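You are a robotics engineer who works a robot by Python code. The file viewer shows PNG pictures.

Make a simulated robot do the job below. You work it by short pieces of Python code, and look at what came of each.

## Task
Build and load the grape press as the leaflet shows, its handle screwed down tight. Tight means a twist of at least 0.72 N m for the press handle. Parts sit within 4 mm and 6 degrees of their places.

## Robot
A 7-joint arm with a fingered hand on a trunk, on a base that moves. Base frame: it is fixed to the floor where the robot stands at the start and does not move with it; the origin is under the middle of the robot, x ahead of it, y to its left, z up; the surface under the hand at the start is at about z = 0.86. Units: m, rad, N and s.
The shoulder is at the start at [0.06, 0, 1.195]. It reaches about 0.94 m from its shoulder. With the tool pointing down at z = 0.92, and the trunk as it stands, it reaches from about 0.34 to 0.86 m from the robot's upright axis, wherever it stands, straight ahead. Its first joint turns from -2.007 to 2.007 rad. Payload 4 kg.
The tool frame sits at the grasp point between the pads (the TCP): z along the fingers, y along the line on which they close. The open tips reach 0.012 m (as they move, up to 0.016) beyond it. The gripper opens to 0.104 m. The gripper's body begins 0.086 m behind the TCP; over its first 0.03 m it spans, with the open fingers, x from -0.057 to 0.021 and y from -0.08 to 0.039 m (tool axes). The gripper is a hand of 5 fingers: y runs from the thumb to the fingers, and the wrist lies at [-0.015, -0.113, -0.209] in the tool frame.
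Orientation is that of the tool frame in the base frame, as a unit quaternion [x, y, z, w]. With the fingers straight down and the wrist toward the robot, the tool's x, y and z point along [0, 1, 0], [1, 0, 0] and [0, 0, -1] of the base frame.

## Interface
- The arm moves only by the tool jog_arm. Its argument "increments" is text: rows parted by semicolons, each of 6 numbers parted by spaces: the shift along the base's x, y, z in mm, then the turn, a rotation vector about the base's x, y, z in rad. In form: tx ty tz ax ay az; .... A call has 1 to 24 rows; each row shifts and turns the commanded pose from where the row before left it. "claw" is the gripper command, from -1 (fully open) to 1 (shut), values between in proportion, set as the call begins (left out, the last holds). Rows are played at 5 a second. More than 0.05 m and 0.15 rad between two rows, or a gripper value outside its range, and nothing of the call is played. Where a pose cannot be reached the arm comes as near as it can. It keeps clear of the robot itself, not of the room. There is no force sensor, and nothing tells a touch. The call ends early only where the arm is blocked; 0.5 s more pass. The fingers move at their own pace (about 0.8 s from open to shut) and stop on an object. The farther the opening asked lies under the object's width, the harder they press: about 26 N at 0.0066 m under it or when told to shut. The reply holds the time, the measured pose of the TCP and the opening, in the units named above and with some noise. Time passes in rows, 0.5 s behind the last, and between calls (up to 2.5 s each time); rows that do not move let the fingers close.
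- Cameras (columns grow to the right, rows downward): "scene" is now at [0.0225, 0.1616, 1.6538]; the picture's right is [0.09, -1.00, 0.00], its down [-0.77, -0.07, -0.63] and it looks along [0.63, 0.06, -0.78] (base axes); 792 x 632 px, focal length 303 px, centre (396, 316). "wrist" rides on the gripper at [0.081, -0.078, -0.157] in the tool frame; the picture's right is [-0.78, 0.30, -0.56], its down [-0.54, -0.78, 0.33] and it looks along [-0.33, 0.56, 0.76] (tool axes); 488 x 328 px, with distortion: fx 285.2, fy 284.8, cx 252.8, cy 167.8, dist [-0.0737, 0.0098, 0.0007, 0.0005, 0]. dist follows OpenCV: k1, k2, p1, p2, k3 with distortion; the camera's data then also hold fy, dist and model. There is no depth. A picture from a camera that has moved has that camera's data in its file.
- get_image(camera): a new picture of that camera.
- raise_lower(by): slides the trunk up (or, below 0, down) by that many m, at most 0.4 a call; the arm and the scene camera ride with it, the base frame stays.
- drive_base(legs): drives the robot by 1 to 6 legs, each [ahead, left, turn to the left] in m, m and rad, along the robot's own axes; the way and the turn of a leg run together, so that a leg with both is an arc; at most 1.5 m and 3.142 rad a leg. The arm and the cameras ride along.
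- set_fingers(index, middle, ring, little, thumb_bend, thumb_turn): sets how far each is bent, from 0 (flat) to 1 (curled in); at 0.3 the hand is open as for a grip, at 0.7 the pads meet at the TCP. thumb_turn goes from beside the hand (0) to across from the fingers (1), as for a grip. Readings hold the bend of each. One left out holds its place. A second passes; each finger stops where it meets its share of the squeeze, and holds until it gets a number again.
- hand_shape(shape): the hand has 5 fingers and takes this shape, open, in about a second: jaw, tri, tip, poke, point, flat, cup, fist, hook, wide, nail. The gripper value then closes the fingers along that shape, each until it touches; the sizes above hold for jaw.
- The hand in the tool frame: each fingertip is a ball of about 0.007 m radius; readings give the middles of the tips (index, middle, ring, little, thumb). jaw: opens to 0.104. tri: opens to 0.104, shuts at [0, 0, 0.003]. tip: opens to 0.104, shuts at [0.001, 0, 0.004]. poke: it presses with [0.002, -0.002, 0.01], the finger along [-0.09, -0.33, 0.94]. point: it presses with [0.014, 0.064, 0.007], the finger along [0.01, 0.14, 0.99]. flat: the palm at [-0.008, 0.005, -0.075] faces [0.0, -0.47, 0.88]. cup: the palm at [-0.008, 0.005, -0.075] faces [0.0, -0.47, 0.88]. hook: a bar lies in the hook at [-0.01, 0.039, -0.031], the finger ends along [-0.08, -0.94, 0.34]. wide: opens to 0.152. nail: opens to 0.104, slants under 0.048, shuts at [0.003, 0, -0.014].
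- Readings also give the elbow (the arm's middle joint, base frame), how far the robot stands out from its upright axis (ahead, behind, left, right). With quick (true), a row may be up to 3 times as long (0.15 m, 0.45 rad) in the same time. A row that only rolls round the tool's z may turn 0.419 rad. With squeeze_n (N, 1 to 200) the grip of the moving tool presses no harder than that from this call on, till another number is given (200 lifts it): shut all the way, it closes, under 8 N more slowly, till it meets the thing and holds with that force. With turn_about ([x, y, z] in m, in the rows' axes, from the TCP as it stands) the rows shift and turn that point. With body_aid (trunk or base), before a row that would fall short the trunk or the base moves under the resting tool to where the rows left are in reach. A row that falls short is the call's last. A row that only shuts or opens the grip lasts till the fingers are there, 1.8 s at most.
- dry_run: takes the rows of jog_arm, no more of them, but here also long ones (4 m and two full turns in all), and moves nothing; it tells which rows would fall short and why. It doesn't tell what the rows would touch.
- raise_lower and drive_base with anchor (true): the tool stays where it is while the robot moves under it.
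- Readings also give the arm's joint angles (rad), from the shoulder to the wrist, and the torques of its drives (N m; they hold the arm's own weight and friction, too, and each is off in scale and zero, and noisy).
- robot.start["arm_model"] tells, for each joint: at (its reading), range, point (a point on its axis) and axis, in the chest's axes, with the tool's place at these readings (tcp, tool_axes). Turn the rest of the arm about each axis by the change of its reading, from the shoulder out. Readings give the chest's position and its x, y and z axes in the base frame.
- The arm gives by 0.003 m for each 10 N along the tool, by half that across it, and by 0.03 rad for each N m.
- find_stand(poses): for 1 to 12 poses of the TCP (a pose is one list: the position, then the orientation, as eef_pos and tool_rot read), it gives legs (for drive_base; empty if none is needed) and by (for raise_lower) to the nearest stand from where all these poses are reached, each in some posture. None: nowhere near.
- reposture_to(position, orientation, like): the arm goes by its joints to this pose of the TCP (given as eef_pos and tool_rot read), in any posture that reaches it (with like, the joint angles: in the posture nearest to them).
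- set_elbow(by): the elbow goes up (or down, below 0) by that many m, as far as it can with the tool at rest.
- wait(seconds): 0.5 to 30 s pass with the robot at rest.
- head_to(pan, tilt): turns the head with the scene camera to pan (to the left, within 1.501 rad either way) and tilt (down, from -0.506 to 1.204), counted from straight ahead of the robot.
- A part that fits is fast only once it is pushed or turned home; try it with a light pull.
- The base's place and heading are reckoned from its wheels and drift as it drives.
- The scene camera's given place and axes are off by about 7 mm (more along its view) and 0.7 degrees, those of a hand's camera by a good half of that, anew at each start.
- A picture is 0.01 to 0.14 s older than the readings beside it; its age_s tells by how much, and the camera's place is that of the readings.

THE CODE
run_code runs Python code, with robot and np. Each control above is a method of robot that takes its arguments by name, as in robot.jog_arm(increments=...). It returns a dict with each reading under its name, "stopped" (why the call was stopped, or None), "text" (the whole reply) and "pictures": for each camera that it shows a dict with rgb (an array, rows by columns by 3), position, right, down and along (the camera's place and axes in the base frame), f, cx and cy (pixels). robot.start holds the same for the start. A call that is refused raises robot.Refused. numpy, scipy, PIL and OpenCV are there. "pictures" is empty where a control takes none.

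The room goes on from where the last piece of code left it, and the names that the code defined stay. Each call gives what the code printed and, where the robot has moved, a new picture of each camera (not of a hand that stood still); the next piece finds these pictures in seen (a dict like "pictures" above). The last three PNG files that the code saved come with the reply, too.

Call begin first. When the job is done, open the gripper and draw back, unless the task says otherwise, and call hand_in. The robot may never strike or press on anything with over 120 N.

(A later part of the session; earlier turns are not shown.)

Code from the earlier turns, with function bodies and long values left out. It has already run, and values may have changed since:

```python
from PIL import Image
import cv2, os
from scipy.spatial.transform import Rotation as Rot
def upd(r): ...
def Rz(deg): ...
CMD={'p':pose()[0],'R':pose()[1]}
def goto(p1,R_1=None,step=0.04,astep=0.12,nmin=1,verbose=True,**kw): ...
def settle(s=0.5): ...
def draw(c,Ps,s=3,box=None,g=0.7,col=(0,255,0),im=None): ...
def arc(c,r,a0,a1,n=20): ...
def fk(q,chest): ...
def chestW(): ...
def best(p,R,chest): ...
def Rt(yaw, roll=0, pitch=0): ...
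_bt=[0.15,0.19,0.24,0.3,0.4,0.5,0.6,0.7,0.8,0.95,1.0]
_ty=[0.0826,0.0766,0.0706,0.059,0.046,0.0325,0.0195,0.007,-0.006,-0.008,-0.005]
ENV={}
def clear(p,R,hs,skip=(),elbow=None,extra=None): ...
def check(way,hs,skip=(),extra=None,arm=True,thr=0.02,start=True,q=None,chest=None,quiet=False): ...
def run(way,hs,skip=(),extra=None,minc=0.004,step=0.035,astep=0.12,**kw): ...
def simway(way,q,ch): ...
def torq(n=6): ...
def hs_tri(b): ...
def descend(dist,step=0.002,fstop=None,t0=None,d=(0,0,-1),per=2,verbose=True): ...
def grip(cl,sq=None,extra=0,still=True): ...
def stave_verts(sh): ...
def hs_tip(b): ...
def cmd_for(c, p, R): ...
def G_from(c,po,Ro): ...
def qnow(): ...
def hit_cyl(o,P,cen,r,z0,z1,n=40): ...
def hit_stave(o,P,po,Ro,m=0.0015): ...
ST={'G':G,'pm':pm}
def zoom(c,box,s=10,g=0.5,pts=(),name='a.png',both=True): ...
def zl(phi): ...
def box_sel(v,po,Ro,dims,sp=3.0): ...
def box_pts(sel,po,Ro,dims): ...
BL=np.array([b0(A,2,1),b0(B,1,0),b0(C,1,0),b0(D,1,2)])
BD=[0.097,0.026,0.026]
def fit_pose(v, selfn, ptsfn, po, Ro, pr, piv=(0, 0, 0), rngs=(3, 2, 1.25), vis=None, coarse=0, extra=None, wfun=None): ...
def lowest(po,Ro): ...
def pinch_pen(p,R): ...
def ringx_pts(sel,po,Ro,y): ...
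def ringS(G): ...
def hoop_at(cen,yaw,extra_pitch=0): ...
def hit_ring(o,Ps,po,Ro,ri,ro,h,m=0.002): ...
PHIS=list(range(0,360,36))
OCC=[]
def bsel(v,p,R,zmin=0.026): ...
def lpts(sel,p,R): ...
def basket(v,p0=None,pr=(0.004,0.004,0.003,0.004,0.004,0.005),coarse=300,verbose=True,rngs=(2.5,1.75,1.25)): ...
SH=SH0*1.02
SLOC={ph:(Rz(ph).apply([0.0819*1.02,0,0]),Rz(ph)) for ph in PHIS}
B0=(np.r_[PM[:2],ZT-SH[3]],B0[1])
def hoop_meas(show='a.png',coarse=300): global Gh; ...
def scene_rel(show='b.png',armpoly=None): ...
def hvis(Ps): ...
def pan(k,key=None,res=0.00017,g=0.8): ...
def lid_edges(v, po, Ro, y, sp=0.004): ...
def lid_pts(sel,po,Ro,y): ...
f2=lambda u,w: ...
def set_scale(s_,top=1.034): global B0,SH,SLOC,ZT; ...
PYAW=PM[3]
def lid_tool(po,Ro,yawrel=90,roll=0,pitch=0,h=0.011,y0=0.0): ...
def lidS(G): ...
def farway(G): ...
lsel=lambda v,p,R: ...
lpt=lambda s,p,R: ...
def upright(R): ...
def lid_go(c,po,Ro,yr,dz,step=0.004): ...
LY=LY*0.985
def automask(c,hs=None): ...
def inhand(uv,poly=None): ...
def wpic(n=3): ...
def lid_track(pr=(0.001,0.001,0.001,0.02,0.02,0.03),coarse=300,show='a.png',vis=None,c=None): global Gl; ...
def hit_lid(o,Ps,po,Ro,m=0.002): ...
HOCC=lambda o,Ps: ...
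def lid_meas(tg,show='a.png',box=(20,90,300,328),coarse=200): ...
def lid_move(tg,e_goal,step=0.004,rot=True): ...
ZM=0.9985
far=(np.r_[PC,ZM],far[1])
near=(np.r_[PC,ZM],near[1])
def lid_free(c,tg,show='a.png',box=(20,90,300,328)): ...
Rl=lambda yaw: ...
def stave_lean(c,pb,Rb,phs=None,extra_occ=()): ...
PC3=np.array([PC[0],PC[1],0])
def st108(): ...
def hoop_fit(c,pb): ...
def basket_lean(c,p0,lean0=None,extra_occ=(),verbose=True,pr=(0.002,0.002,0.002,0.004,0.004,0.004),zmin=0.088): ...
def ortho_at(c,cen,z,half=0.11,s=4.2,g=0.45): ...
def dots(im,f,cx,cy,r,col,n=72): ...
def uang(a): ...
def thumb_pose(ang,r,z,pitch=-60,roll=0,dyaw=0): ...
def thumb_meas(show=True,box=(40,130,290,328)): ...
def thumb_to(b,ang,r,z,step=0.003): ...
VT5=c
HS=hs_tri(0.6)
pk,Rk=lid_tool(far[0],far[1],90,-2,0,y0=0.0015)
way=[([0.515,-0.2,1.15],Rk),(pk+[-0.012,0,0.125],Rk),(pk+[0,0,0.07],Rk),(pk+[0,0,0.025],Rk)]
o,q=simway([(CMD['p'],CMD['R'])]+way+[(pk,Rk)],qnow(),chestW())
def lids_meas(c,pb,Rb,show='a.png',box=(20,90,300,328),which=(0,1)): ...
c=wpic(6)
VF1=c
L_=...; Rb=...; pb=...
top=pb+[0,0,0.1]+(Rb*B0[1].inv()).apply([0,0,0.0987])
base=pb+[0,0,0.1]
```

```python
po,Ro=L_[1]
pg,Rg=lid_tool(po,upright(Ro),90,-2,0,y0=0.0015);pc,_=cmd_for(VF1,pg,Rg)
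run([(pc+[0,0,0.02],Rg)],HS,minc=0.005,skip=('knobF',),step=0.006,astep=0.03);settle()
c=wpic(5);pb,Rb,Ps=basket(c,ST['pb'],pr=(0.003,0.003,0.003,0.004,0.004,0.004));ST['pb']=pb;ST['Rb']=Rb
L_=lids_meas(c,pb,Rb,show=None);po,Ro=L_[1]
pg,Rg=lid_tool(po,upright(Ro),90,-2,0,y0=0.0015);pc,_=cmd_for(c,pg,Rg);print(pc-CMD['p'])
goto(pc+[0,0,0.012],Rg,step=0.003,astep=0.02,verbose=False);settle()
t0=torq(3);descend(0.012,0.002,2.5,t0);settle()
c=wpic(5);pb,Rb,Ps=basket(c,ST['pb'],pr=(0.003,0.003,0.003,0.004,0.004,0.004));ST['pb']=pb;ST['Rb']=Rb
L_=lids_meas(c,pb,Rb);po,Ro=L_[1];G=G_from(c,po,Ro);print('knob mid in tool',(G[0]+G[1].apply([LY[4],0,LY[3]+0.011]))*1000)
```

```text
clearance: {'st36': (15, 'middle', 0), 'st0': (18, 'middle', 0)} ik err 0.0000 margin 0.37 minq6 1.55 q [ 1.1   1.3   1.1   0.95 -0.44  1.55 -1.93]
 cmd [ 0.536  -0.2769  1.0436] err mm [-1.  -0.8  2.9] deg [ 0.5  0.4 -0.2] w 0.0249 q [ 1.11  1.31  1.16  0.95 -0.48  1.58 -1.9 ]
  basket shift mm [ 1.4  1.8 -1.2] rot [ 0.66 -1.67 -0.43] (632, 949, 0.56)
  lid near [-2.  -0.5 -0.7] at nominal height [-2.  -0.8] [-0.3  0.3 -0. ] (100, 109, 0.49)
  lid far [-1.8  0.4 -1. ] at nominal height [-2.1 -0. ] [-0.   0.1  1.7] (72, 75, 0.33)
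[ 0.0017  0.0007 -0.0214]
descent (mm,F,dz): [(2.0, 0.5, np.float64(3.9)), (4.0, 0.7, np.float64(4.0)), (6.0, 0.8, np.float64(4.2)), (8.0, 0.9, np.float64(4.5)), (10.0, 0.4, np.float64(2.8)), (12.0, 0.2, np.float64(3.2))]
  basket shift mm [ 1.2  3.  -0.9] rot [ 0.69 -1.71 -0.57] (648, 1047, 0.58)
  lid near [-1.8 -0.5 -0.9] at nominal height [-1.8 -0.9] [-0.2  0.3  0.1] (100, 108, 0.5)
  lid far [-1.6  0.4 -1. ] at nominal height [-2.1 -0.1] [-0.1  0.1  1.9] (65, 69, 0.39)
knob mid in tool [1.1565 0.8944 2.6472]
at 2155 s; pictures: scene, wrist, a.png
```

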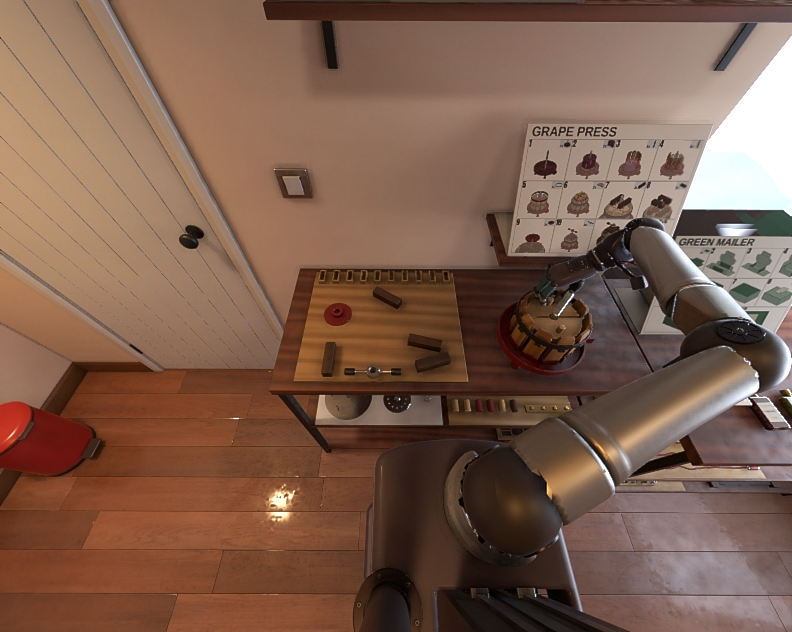

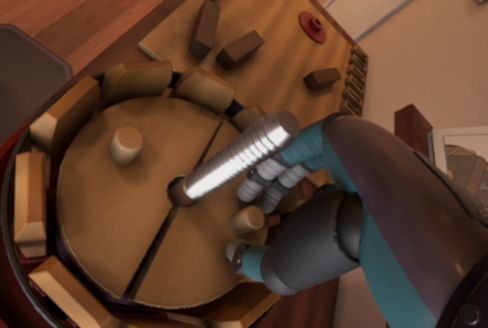

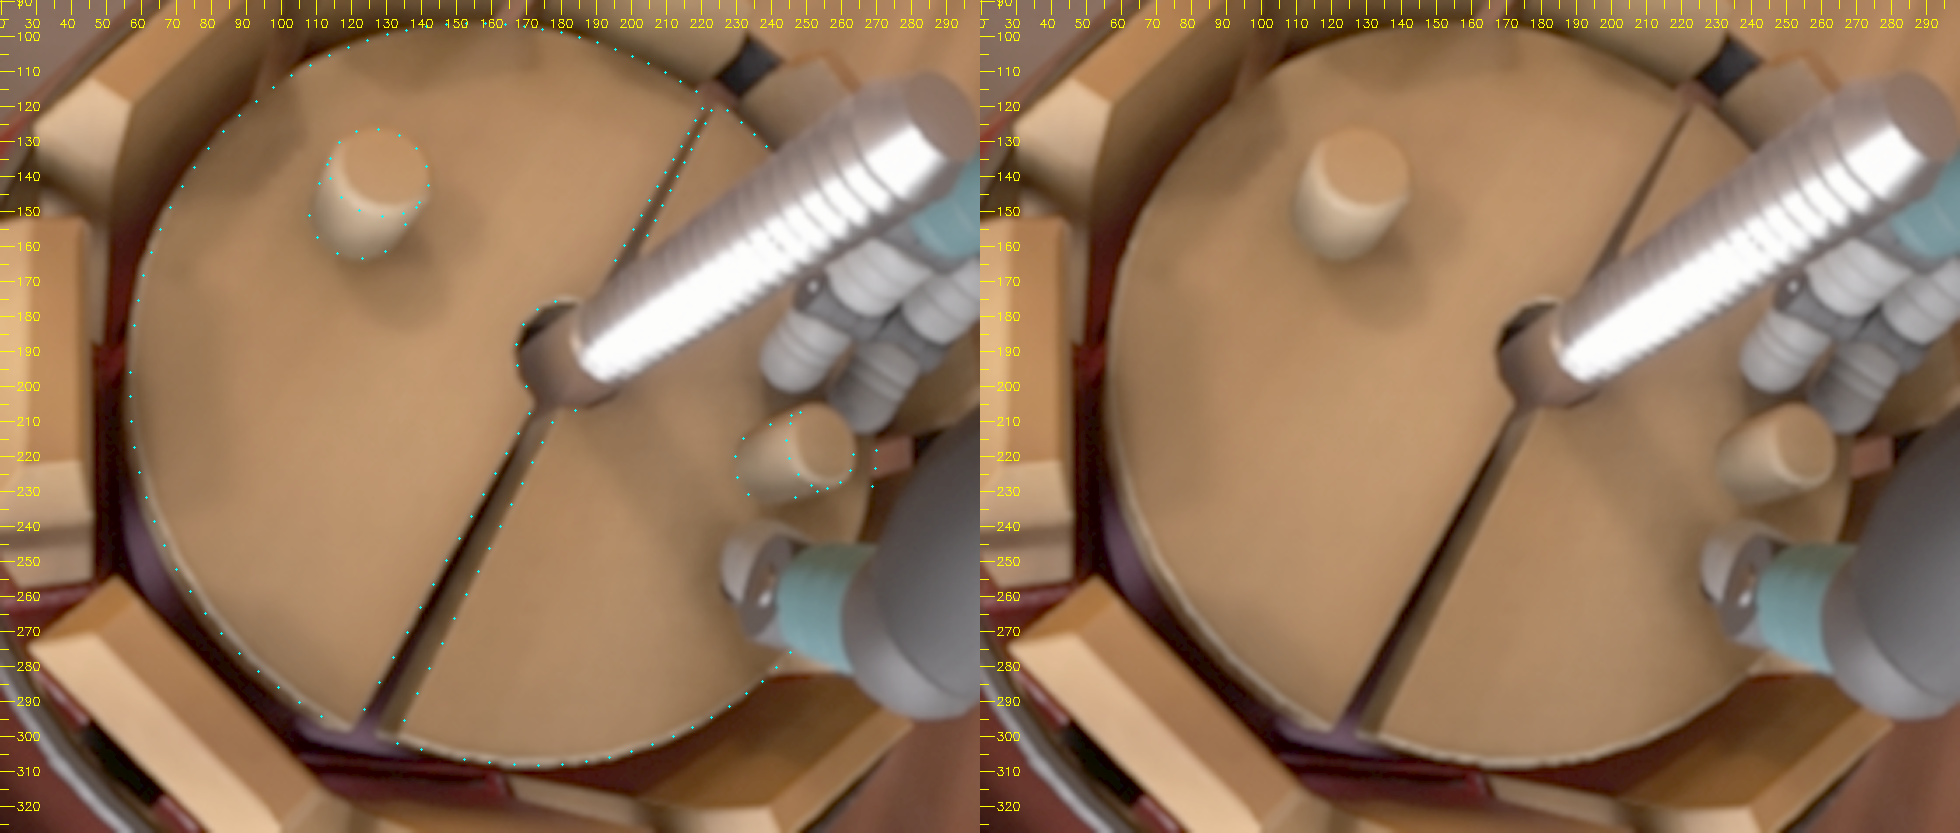

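```python
grip(0.6,8,still=False);settle();grip(1,8)
goto(CMD['p']+[0.0005,-0.002,0.001],Rz(-1.5)*CMD['R'],step=0.001,verbose=False);settle()
c=wpic(5);pb,Rb,Ps=basket(c,ST['pb'],pr=(0.003,0.003,0.003,0.004,0.004,0.004));ST['pb']=pb;ST['Rb']=Rb
L_=lids_meas(c,pb,Rb)
```

```text
grip w 0.0221 [0.62, 0.62, 0.95, 0.96, 0.61, 1.0] [[9.0, 16.7, 4.3], [-8.8, 17.0, 3.4], [-25.6, -6.9, -55.4], [-36.4, -7.4, -62.5], [-0.4, -16.9, 2.1]]
grip w 0.0066 [0.67, 0.68, 1.0, 1.0, 0.67, 1.0] [[9.3, 9.8, 4.3], [-8.6, 9.6, 4.1], [-25.0, -3.8, -64.9], [-37.0, -6.4, -70.0], [0.0, -12.9, 3.8]]
  basket shift mm [1.4 3.7 0.4] rot [ 0.8  -1.66 -0.59] (634, 1018, 0.56)
  lid near [-1.7 -0.4 -1.2] at nominal height [-1.7 -1. ] [-0.2  0.3  0.1] (97, 109, 0.47)
  lid far [-0.4 -2.3  0. ] at nominal height [-0.4 -2.3] [-0.3 -0.1  2.3] (55, 56, 0.26)
at 2160 s; pictures: scene, wrist, a.png
```

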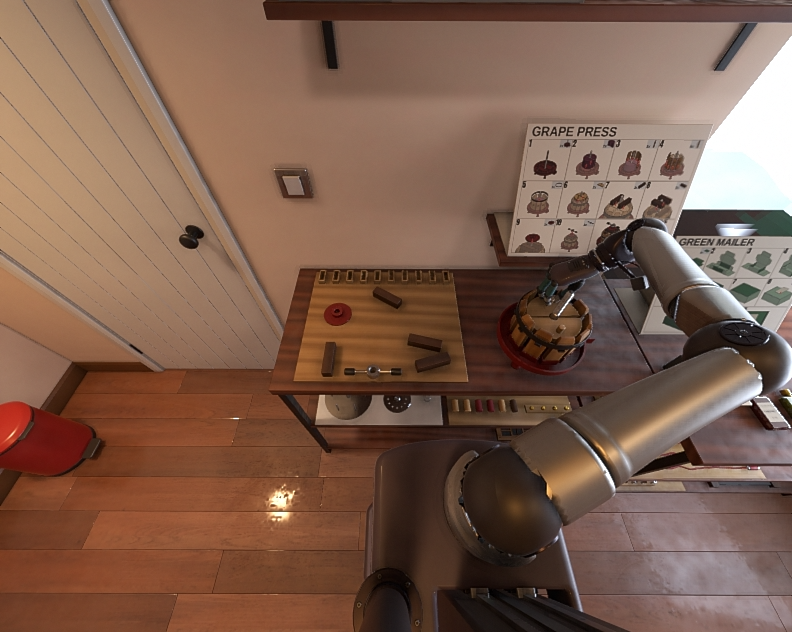

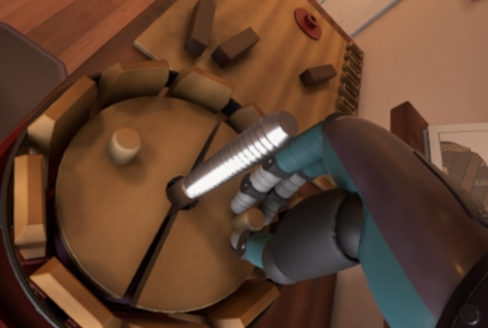

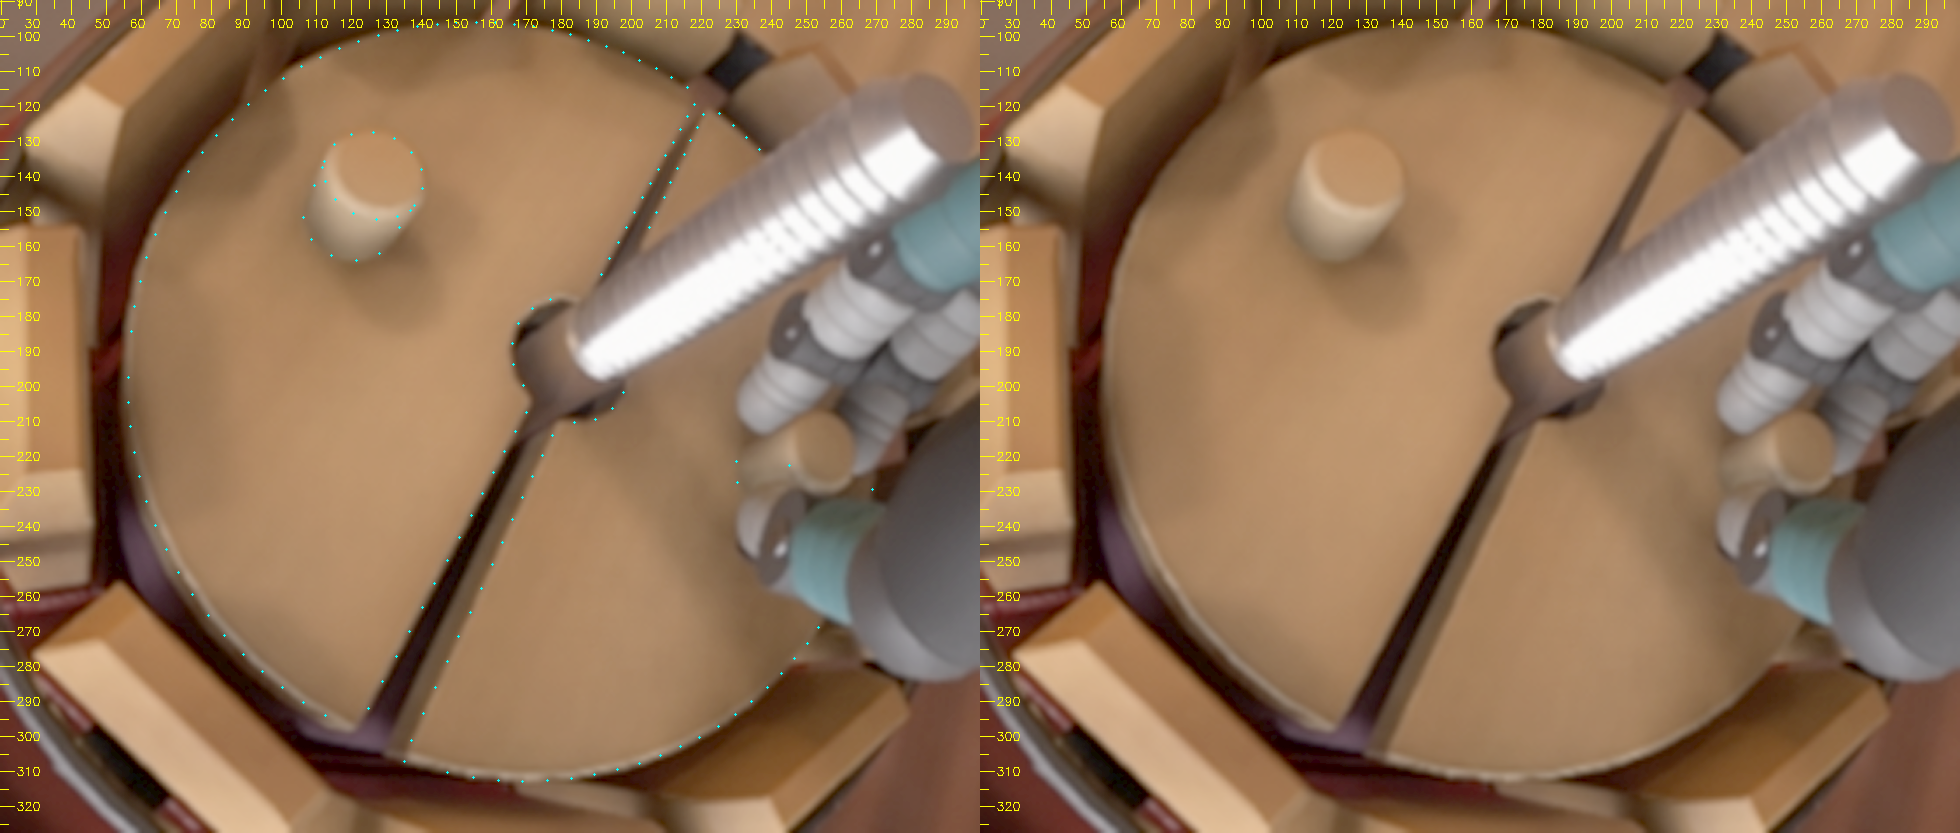

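```python
grip(0.58)
goto(CMD['p']+[0,0,0.03],step=0.004,verbose=False)
goto(CMD['p']+[0,0,0.04],step=0.008,verbose=False);settle()
c=wpic(5);pb,Rb,Ps=basket(c,ST['pb'],pr=(0.003,0.003,0.003,0.004,0.004,0.004));ST['pb']=pb;ST['Rb']=Rb
L_=lids_meas(c,pb,Rb)
run([(pk+[-0.004,0,0.125],Rk),([0.515,-0.2,1.15],Rk),([0.52,0.0,1.11],Rt(88))],HS,minc=0.012,step=0.02,astep=0.06);settle()
print(BD,BL)
```

```text
grip w 0.021 [0.61, 0.62, 0.95, 0.96, 0.62, 1.0] [[9.8, 18.1, 3.6], [-10.1, 18.7, 4.4], [-24.3, -8.2, -54.5], [-36.3, -8.8, -60.8], [-0.4, -18.9, 3.1]]
  basket shift mm [ 1.4  3.3 -0.5] rot [ 0.88 -0.7  -0.3 ] (630, 796, 0.51)
  lid near [-1.9 -1.1  0.5] at nominal height [-1.9 -0.9] [-0.2  0.1 -0.3] (104, 109, 0.33)
  lid far [-0.7 -2.2  1.3] at nominal height [-0.3 -1.8] [-0.2  0.   1.7] (92, 95, 0.26)
clearance: {} ik err 0.0000 margin 0.30 minq6 1.06 q [ 0.94  0.9   1.11  1.58 -0.15  1.06 -1.51]
 cmd [0.52 0.   1.11] err mm [-2.7  1.7  6.3] deg [ 0.3  0.4 -0. ] w 0.021 q [ 1.01  1.01  1.28  1.58 -0.34  1.11 -1.36]
[0.097, 0.026, 0.026] [[ 0.4348  0.3324 -0.0086]
 [ 0.4869  0.0616  1.3066]
 [ 0.4268  0.04    1.8552]
 [ 0.6578  0.1717  0.9796]]
at 2172 s; pictures: scene, wrist, a.png
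```

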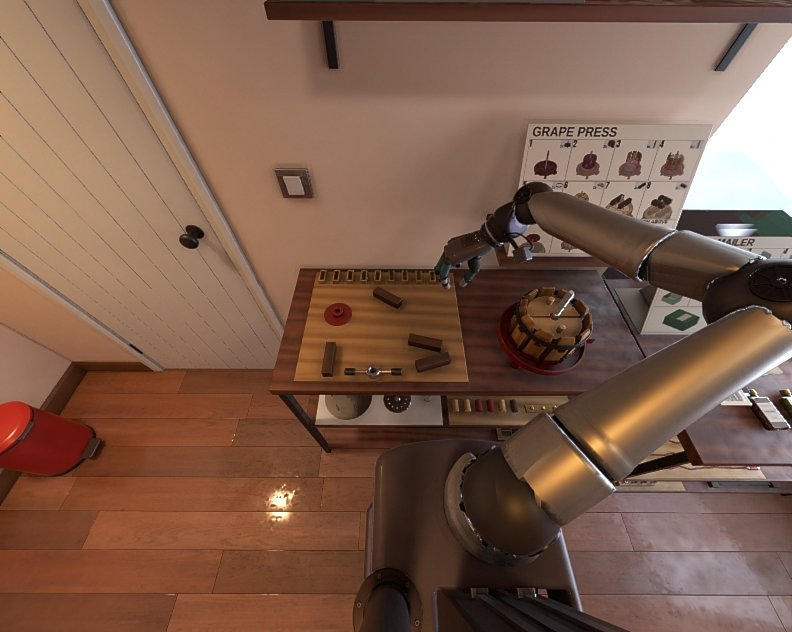

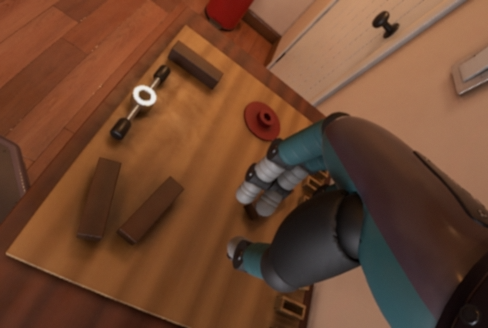

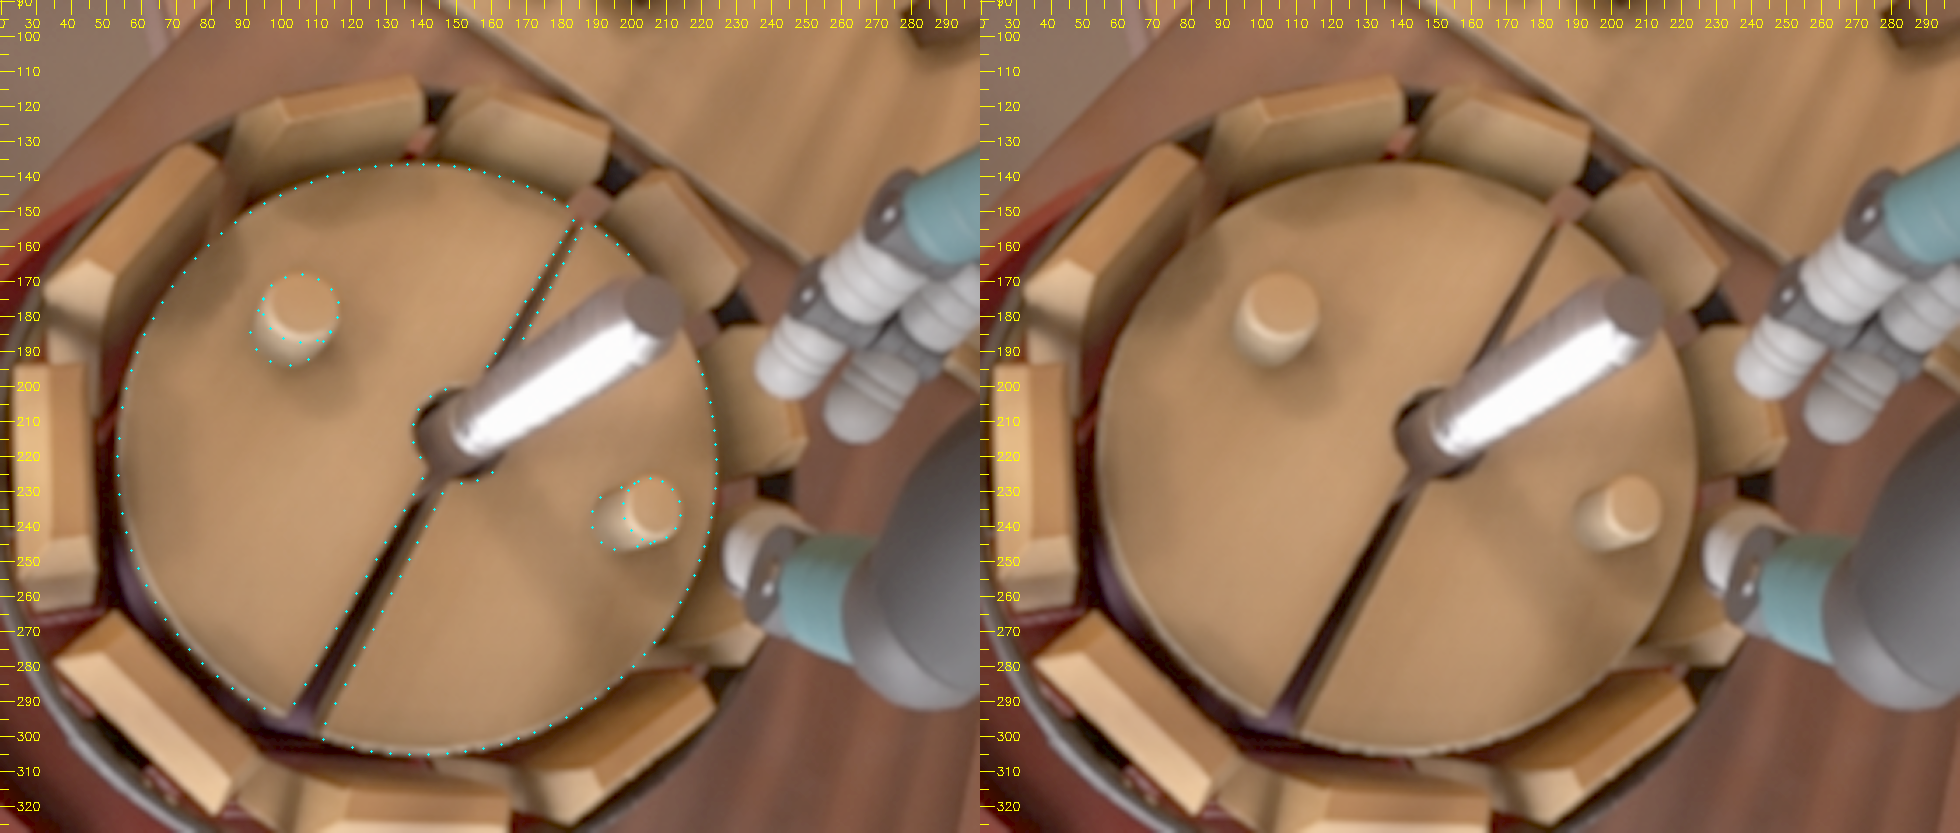

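```python
ims=[]
for k in [(1,2),(1,3),(2,0),(2,1),(2,2)]:
    im=pan(k);ims.append(np.asarray(im))
ims.append(np.asarray(pan((2,3),'top')))
print([i.shape for i in ims])
ims=[cv2.resize(i,(640,int(640*i.shape[0]/i.shape[1]))) for i in ims]
h=min(i.shape[0] for i in ims)
Image.fromarray(np.vstack([np.hstack([i[:h] for i in ims[:3]]),np.hstack([i[:h] for i in ims[3:]])])).save('a.png')
```

```text
[(552, 635, 3), (552, 635, 3), (552, 635, 3), (552, 635, 3), (552, 635, 3), (552, 635, 3)]
at 2172 s; pictures: a.png
```

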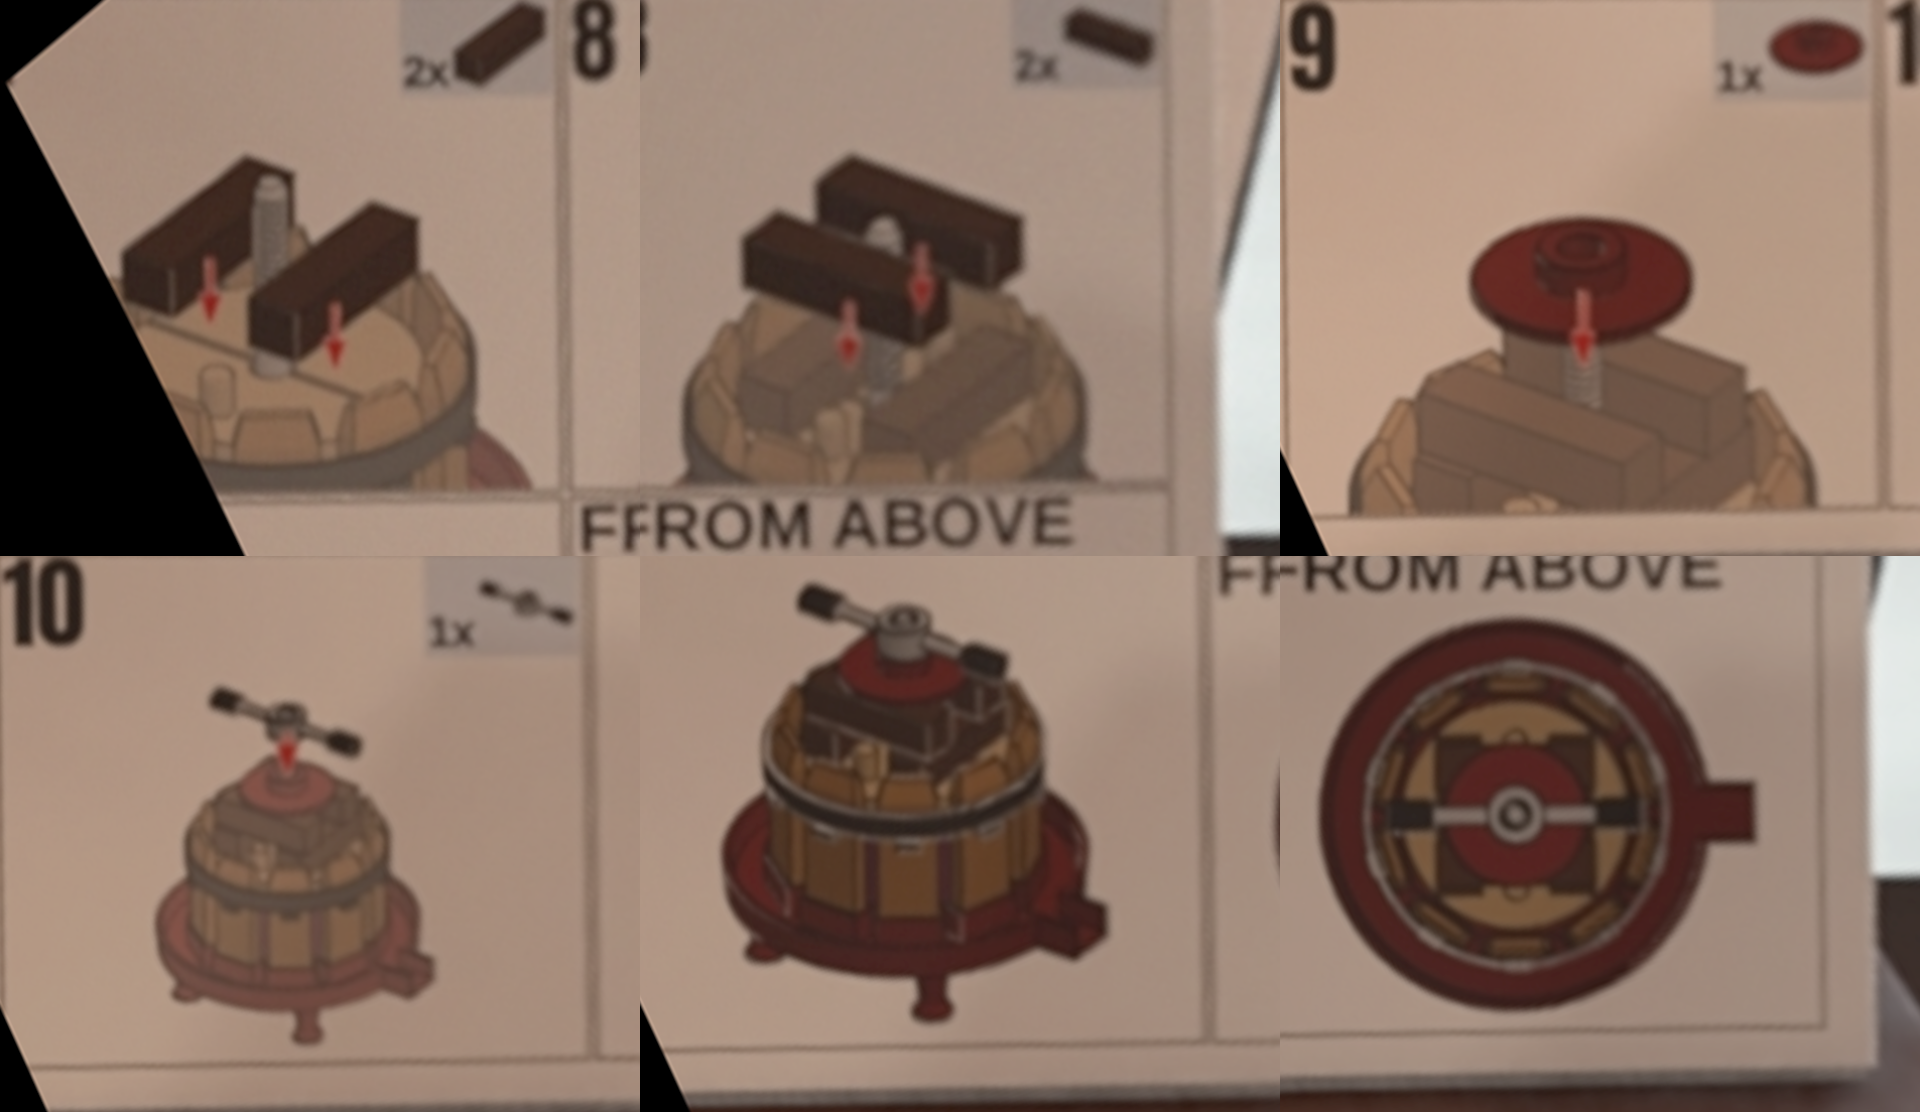

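```python
ZL=1.0115;BY=0.0352;BX=0.0287
Rpr=Rz(np.degrees(PYAW))
def blk_place(k):
    # k: 'L','R' lower ; 'N','F' upper ; block frame x = long axis
    d={'L':([0,BY,ZL],0),'R':([0,-BY,ZL],0),'N':([-BX,0,ZL+BD[2]],90),'F':([BX,0,ZL+BD[2]],90)}[k]
    return PC3+Rpr.apply(d[0]),Rpr*Rz(d[1])
def blk_tool(po,Ro,off,yawrel,roll=0,pitch=0,dep=0.008):
    R=Ro*Rt(yawrel,roll,pitch);return po+Ro.apply([off,0,BD[2]-dep])-R.apply([0,0,0.0035]),R
def bend_for(half): return float(np.interp(-half,-np.array(_ty[:8]),_bt[:8]))
for k,sg in (('L',1),('R',-1)):
  for off in (0.024,0.028,0.031):
    for roll in (8,12,16):
      for pitch in (0,):
        p,R=blk_tool(*blk_place(k),sg*off,90*sg,roll,pitch)
        d=clear(p,R,hs_tri(bend_for(0.0235)),skip=('lidF','lidN','mash','hoop'))
        print(k,off,roll,pitch,{n:(round(v[0]*1000),str(v[1])) for n,v in d.items() if v[0]<0.025 and not(n[:2]=='st' and v[0]>0.008)},best(p,R,chestW())[0])
```

```text
L 0.024 8 0 {'ledge': (23, 'palm'), 'rod': (4, 'thumb'), 'st72': (-3, 'middle'), 'knobF': (9, 'thumb')} ok margin 0.46
L 0.024 12 0 {'ledge': (16, 'palm'), 'rod': (9, 'thumb'), 'st72': (-4, 'middle'), 'knobF': (9, 'thumb')} ok margin 0.39
L 0.024 16 0 {'ledge': (10, 'palm'), 'leaflet': (23, 'palm'), 'rod': (11, 'thumb'), 'st72': (-5, 'middle'), 'knobF': (8, 'thumb')} ok margin 0.31
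L 0.028 8 0 {'ledge': (19, 'palm'), 'rod': (8, 'thumb'), 'st36': (7, 'middle'), 'st72': (-4, 'middle'), 'knobF': (6, 'thumb')} ok margin 0.45
L 0.028 12 0 {'ledge': (12, 'palm'), 'rod': (13, 'thumb'), 'st36': (7, 'middle'), 'st72': (-4, 'middle'), 'knobF': (5, 'thumb')} ok margin 0.38
L 0.028 16 0 {'ledge': (6, 'palm'), 'leaflet': (19, 'palm'), 'rod': (15, 'thumb'), 'st36': (7, 'middle'), 'st72': (-5, 'middle'), 'knobF': (5, 'thumb')} ok margin 0.30
L 0.031 8 0 {'ledge': (16, 'palm'), 'rod': (11, 'thumb'), 'st36': (5, 'middle'), 'st72': (-4, 'middle'), 'knobF': (3, 'thumb')} ok margin 0.45
L 0.031 12 0 {'ledge': (10, 'palm'), 'leaflet': (22, 'palm'), 'rod': (16, 'thumb'), 'st36': (4, 'middle'), 'st72': (-4, 'middle'), 'knobF': (3, 'thumb')} ok margin 0.37
L 0.031 16 0 {'ledge': (3, 'palm'), 'leaflet': (17, 'palm'), 'rod': (18, 'thumb'), 'st36': (4, 'middle'), 'st72': (-5, 'middle'), 'knobF': (3, 'thumb')} ok margin 0.29
R 0.024 8 0 {'rod': (4, 'thumb'), 'st252': (-3, 'middle'), 'knobN': (8, 'thumb')} ok margin 0.78
R 0.024 12 0 {'rod': (9, 'thumb'), 'st252': (-4, 'middle'), 'knobN': (8, 'thumb')} ok margin 0.74
R 0.024 16 0 {'rod': (11, 'thumb'), 'st252': (-5, 'middle'), 'knobN': (8, 'thumb')} ok margin 0.69
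R 0.028 8 0 {'rod': (8, 'thumb'), 'st216': (7, 'middle'), 'st252': (-4, 'middle'), 'knobN': (5, 'thumb')} ok margin 0.77
R 0.028 12 0 {'rod': (13, 'thumb'), 'st216': (7, 'middle'), 'st252': (-4, 'middle'), 'knobN': (5, 'thumb')} ok margin 0.72
R 0.028 16 0 {'rod': (15, 'thumb'), 'st216': (7, 'middle'), 'st252': (-5, 'middle'), 'knobN': (4, 'thumb')} ok margin 0.68
R 0.031 8 0 {'rod': (11, 'thumb'), 'st216': (5, 'middle'), 'st252': (-4, 'middle'), 'knobN': (3, 'thumb')} ok margin 0.76
R 0.031 12 0 {'rod': (16, 'thumb'), 'st216': (4, 'middle'), 'st252': (-4, 'middle'), 'knobN': (3, 'thumb')} ok margin 0.71
R 0.031 16 0 {'rod': (18, 'thumb'), 'st216': (4, 'middle'), 'st252': (-5, 'middle'), 'knobN': (2, 'thumb')} ok margin 0.67
at 2172 s; pictures: none, as the robot has not moved
```

```python
for r_ in (0.066,0.070,0.074):
    print(r_,ENV['st72'](np.array([PC3+uang(72)*r_+[0,0,z] for z in (1.02,1.03,1.04,1.05)]))*1000)
p,R=blk_tool(*blk_place('L'),0.028,90,10,0);hs=hs_tri(bend_for(0.0235));Q=p+R.apply(hs[0][:,:3])
for q_,r_,l in zip(Q,hs[0][:,3],hs[1]):
    if l in('middle',) and q_[2]<1.06: print(l,np.round((q_-PC3)*1000,1),r_,round((q_-PC3)@uang(72)*1000,1),round(float(ENV['st72'](q_[None])[0]-r_)*1000,1))
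```

```text
0.066 [10.65   10.65   11.9863 18.8062]
0.07 [ 6.65    6.65    8.6297 16.8663]
0.074 [ 2.65    2.65    6.1051 15.7249]
middle [  42.2   77.8 1055.8] 0.009000000000000001 87.2 12.6
middle [  41.2   74.8 1049.6] 0.0085 84.0 6.6
middle [  40.1   71.7 1043.4] 0.008 80.8 0.9
middle [  40.1   71.7 1043.4] 0.008 80.8 0.9
middle [  39.2   67.2 1038.1] 0.007666666666666667 76.2 -4.1
middle [  38.3   62.8 1032.8] 0.007333333333333333 71.7 -2.4
middle [  37.4   58.3 1027.4] 0.007 67.2 2.5
at 2172 s; pictures: none, as the robot has not moved
```

```python
V,L=stave_verts(SH); print(np.round(V*1000,1))
from scipy.spatial import ConvexHull,cKDTree
def hull_sd(V):
    H=ConvexHull(V);E=H.equations;pts=[]
    for s in H.simplices:
        a,b,c_=V[s];n=int(max(np.linalg.norm(a-b),np.linalg.norm(a-c_),np.linalg.norm(b-c_))/0.0007)+1
        u,v=np.meshgrid(np.linspace(0,1,n+1),np.linspace(0,1,n+1));m=u+v<=1.0001;pts.append(a+np.outer(u[m],b-a)+np.outer(v[m],c_-a))
    T_=cKDTree(np.vstack(pts))
    def f(Q):
        s=(Q@E[:,:3].T+E[:,3]).max(1);o=s.copy();m=(s>0)&(s<0.03)
        if m.any(): o[m]=T_.query(Q[m])[0]
        return o
    return f
SDst=hull_sd(V)
def st_env(ph):
    po,Ro=B0[0]+B0[1].apply(SLOC[ph][0]),B0[1]*SLOC[ph][1];M=Ro.as_matrix()
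    return lambda Q:SDst((Q-po)@M)
for ph in PHIS: ENV['st%d'%ph]=st_env(ph)
for off in (0.022,0.025,0.028):
    for roll in (10,14):
      for pitch in (0,-7):
        for dep in (0.007,):
          p,R=blk_tool(*blk_place('L'),off,90,roll,pitch,dep);o=[]
          for half in (0.019,0.0225):
            d=clear(p,R,hs_tri(bend_for(half)),skip=('lidF','lidN','mash','hoop'));o.append({n:round(v[0]*1000,1) for n,v in d.items() if n in('rod','st72','knobF','ledge')})
          print(off,roll,pitch,dep,o)
```

```text
[[  6.1 -19.8   0. ]
 [  6.1  19.8   0. ]
 [ -6.1  19.8   0. ]
 [ -6.1 -19.8   0. ]
 [  6.1 -19.8 107.9]
 [  6.1  19.8 107.9]
 [ -6.1  19.8 107.9]
 [ -6.1 -19.8 107.9]
 [ -0.4 -16.2 123.2]
 [ -0.4  16.2 123.2]
 [ -6.1  16.2 123.2]
 [ -6.1 -16.2 123.2]]
0.022 10 0 0.007 [{'ledge': np.float64(21.7), 'rod': np.float64(4.7), 'st72': np.float64(-0.4), 'knobF': np.float64(12.5)}, {'ledge': np.float64(21.7), 'rod': np.float64(4.6), 'st72': np.float64(-2.2), 'knobF': np.float64(11.1)}]
0.022 10 -7 0.007 [{'ledge': np.float64(22.3), 'rod': np.float64(3.9), 'st72': np.float64(2.7), 'knobF': np.float64(11.7)}, {'ledge': np.float64(22.3), 'rod': np.float64(4.0), 'st72': np.float64(1.3), 'knobF': np.float64(10.3)}]
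0.022 14 0 0.007 [{'ledge': np.float64(15.2), 'rod': np.float64(9.6), 'st72': np.float64(-0.9), 'knobF': np.float64(12.1)}, {'ledge': np.float64(15.2), 'rod': np.float64(9.0), 'st72': np.float64(-2.9), 'knobF': np.float64(10.7)}]
0.022 14 -7 0.007 [{'ledge': np.float64(15.4), 'rod': np.float64(8.2), 'st72': np.float64(2.0), 'knobF': np.float64(11.4)}, {'ledge': np.float64(15.4), 'rod': np.float64(7.7), 'st72': np.float64(0.8), 'knobF': np.float64(10.0)}]
0.025 10 0 0.007 [{'ledge': np.float64(18.8), 'rod': np.float64(7.7), 'st72': np.float64(-1.1), 'knobF': np.float64(10.3)}, {'ledge': np.float64(18.8), 'rod': np.float64(7.6), 'st72': np.float64(-2.7), 'knobF': np.float64(8.7)}]
0.025 10 -7 0.007 [{'ledge': np.float64(19.5), 'rod': np.float64(6.8), 'st72': np.float64(2.1), 'knobF': np.float64(9.3)}, {'ledge': np.float64(19.5), 'rod': np.float64(6.9), 'st72': np.float64(0.4), 'knobF': np.float64(7.7)}]
0.025 14 0 0.007 [{'ledge': np.float64(12.3), 'rod': np.float64(12.5), 'st72': np.float64(-1.7), 'knobF': np.float64(9.9)}, {'ledge': np.float64(12.3), 'rod': np.float64(11.9), 'st72': np.float64(-3.4), 'knobF': np.float64(8.4)}]
0.025 14 -7 0.007 [{'ledge': np.float64(12.6), 'rod': np.float64(11.2), 'st72': np.float64(1.4), 'knobF': np.float64(9.0)}, {'ledge': np.float64(12.6), 'rod': np.float64(10.6), 'st72': np.float64(0.1), 'knobF': np.float64(7.4)}]
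0.028 10 0 0.007 [{'ledge': np.float64(16.0), 'rod': np.float64(10.6), 'st72': np.float64(-1.7), 'knobF': np.float64(8.2)}, {'ledge': np.float64(16.0), 'rod': np.float64(10.5), 'st72': np.float64(-3.0), 'knobF': np.float64(6.2)}]
0.028 10 -7 0.007 [{'ledge': np.float64(16.8), 'rod': np.float64(9.8), 'st72': np.float64(1.7), 'knobF': np.float64(7.0)}, {'ledge': np.float64(16.8), 'rod': np.float64(9.9), 'st72': np.float64(-0.4), 'knobF': np.float64(5.2)}]
0.028 14 0 0.007 [{'ledge': np.float64(9.4), 'rod': np.float64(15.4), 'st72': np.float64(-2.3), 'knobF': np.float64(7.8)}, {'ledge': np.float64(9.4), 'rod': np.float64(14.8), 'st72': np.float64(-3.8), 'knobF': np.float64(6.2)}]
0.028 14 -7 0.007 [{'ledge': np.float64(9.8), 'rod': np.float64(14.1), 'st72': np.float64(1.1), 'knobF': np.float64(6.8)}, {'ledge': np.float64(9.8), 'rod': np.float64(13.6), 'st72': np.float64(-0.6), 'knobF': np.float64(5.0)}]
at 2172 s; pictures: none, as the robot has not moved
```

```python
for k,sg in (('R',1),('L',-1)):
  for off in (0.02,0.023,0.026):
    for roll in (8,12):
      for pitch in (0,):
          p,R=blk_tool(*blk_place(k),sg*off,90*sg,roll,pitch,0.008);o=[]
          for half in (0.019,0.023):
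            d=clear(p,R,hs_tip(bend_for(half)),skip=('lidF','lidN','mash','hoop'));o.append({n:(round(float(v[0])*1000),str(v[1])) for n,v in d.items() if v[0]<(0.012 if n!='ledge' else 0.03)})
          print(k,off,roll,pitch,o,best(p,R,chestW())[0])
```

```text
R 0.02 8 0 [{'ledge': (27, 'palm'), 'rod': (1, 'index'), 'st288': (8, 'thumb')}, {'ledge': (27, 'palm'), 'rod': (1, 'index'), 'st288': (6, 'thumb'), 'knobF': (12, 'index')}] ok margin 0.28
R 0.02 12 0 [{'ledge': (21, 'palm'), 'rod': (4, 'index'), 'st288': (8, 'thumb')}, {'ledge': (21, 'palm'), 'rod': (4, 'index'), 'st288': (6, 'thumb'), 'knobF': (11, 'index')}] ok margin 0.20
R 0.023 8 0 [{'ledge': (24, 'palm'), 'rod': (4, 'index'), 'st288': (8, 'thumb'), 'knobF': (10, 'index')}, {'ledge': (24, 'palm'), 'rod': (4, 'index'), 'st288': (5, 'thumb'), 'knobF': (9, 'index')}] ok margin 0.28
R 0.023 12 0 [{'ledge': (18, 'palm'), 'rod': (7, 'index'), 'st288': (7, 'thumb'), 'knobF': (10, 'index')}, {'ledge': (18, 'palm'), 'rod': (7, 'index'), 'st288': (5, 'thumb'), 'knobF': (9, 'index')}] ok margin 0.19
R 0.026 8 0 [{'ledge': (22, 'palm'), 'rod': (7, 'index'), 'st288': (7, 'thumb'), 'knobF': (8, 'index')}, {'ledge': (22, 'palm'), 'rod': (7, 'index'), 'st288': (4, 'thumb'), 'knobF': (6, 'index')}] ok margin 0.27
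R 0.026 12 0 [{'ledge': (15, 'palm'), 'rod': (10, 'index'), 'st288': (7, 'thumb'), 'knobF': (8, 'index')}, {'ledge': (15, 'palm'), 'rod': (10, 'index'), 'st288': (4, 'thumb'), 'knobF': (6, 'index')}] ok margin 0.18
L 0.02 8 0 [{'rod': (1, 'index'), 'st108': (8, 'thumb')}, {'rod': (1, 'index'), 'st108': (6, 'thumb'), 'knobN': (11, 'index')}] ok margin 0.69
L 0.02 12 0 [{'rod': (4, 'index'), 'st108': (8, 'thumb')}, {'rod': (4, 'index'), 'st108': (6, 'thumb'), 'knobN': (11, 'index')}] ok margin 0.65
L 0.023 8 0 [{'rod': (4, 'index'), 'st108': (8, 'thumb'), 'knobN': (10, 'index')}, {'rod': (4, 'index'), 'st108': (5, 'thumb'), 'knobN': (9, 'index')}] ok margin 0.68
L 0.023 12 0 [{'rod': (7, 'index'), 'st108': (7, 'thumb'), 'knobN': (10, 'index')}, {'rod': (7, 'index'), 'st108': (5, 'thumb'), 'knobN': (8, 'index')}] ok margin 0.64
L 0.026 8 0 [{'rod': (7, 'index'), 'st108': (7, 'thumb'), 'knobN': (8, 'index')}, {'rod': (7, 'index'), 'st108': (4, 'thumb'), 'knobN': (6, 'index')}] ok margin 0.68
L 0.026 12 0 [{'rod': (10, 'index'), 'st108': (7, 'thumb'), 'knobN': (7, 'index')}, {'rod': (10, 'index'), 'st108': (4, 'thumb'), 'knobN': (6, 'index')}] ok margin 0.63
at 2172 s; pictures: none, as the robot has not moved
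```

```python
r=upd(robot.hand_shape(shape='tip'));grip(0.05,200)
HS=hs_tip(0.46)
ZBk=0.873
def blk_pose(i): return np.array([BL[i][0],BL[i][1],ZBk]),Rot.from_rotvec([0,0,BL[i][2]])
pg,Rg=blk_tool(*blk_pose(0),0.024,90,11,0)
way=[([0.5,0.2,1.05],Rt(90,5)),(pg+[0,0,0.06],Rg)]
o,q=simway([(CMD['p'],CMD['R'])]+way+[(pg,Rg)],qnow(),chestW());print('\n'.join(o))
run(way,HS,minc=0.02,step=0.03,astep=0.08);settle()
c=wpic(6);VB0=c
ksel=lambda v,p,R: box_sel(v,p,R,BD);kpts=lambda s,p,R: box_pts(s,p,R,BD)
po,Ro,inf,Ps=fit_pose(c,ksel,kpts,*blk_pose(0),(0.004,0.004,0.002,0.005,0.005,0.03),piv=(0,0,0.013),coarse=500)
print(po,np.degrees(Ro.as_rotvec()),inf)
Image.fromarray(draw(c,Ps,3,None,g=0.6)).save('a.png')
```

```text
grip w 0.0496 [0.51, 0.93, 0.95, 0.96, 0.51, 1.0] [[0.0, 31.9, 4.2], [-8.3, -4.3, -47.3], [-24.3, -8.2, -54.5], [-35.5, -7.7, -61.6], [0.5, -33.1, 2.5]]
[0] amp 1.1 mg 0.93 q6min 0.81 e 0.000 q [ 0.55  1.06  1.14  1.63 -0.38  0.81 -1.06]
[1] amp 1.0 mg 1.02 q6min 0.60 e 0.000 q [ 0.17  1.24  0.97  1.53 -0.42  0.6  -0.89]
[2] amp 1.0 mg 1.13 q6min 0.54 e 0.000 q [ 0.14  1.37  0.92  1.48 -0.45  0.54 -0.94]
clearance: {} ik err 0.0000 margin 0.91 minq6 0.59 q [ 0.15  1.22  0.94  1.53 -0.34  0.59 -0.94]
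 cmd [0.4595 0.3321 0.9544] err mm [-1.2  2.6  4.3] deg [0.1 0.1 0.1] w 0.0496 q [ 0.17  1.23  0.97  1.54 -0.39  0.61 -0.9 ]
[0.4337 0.3315 0.8769] [ 0.2534  0.1165 -0.0678] (65, 66, 0.58)
at 2179 s; pictures: scene, wrist, a.png
```

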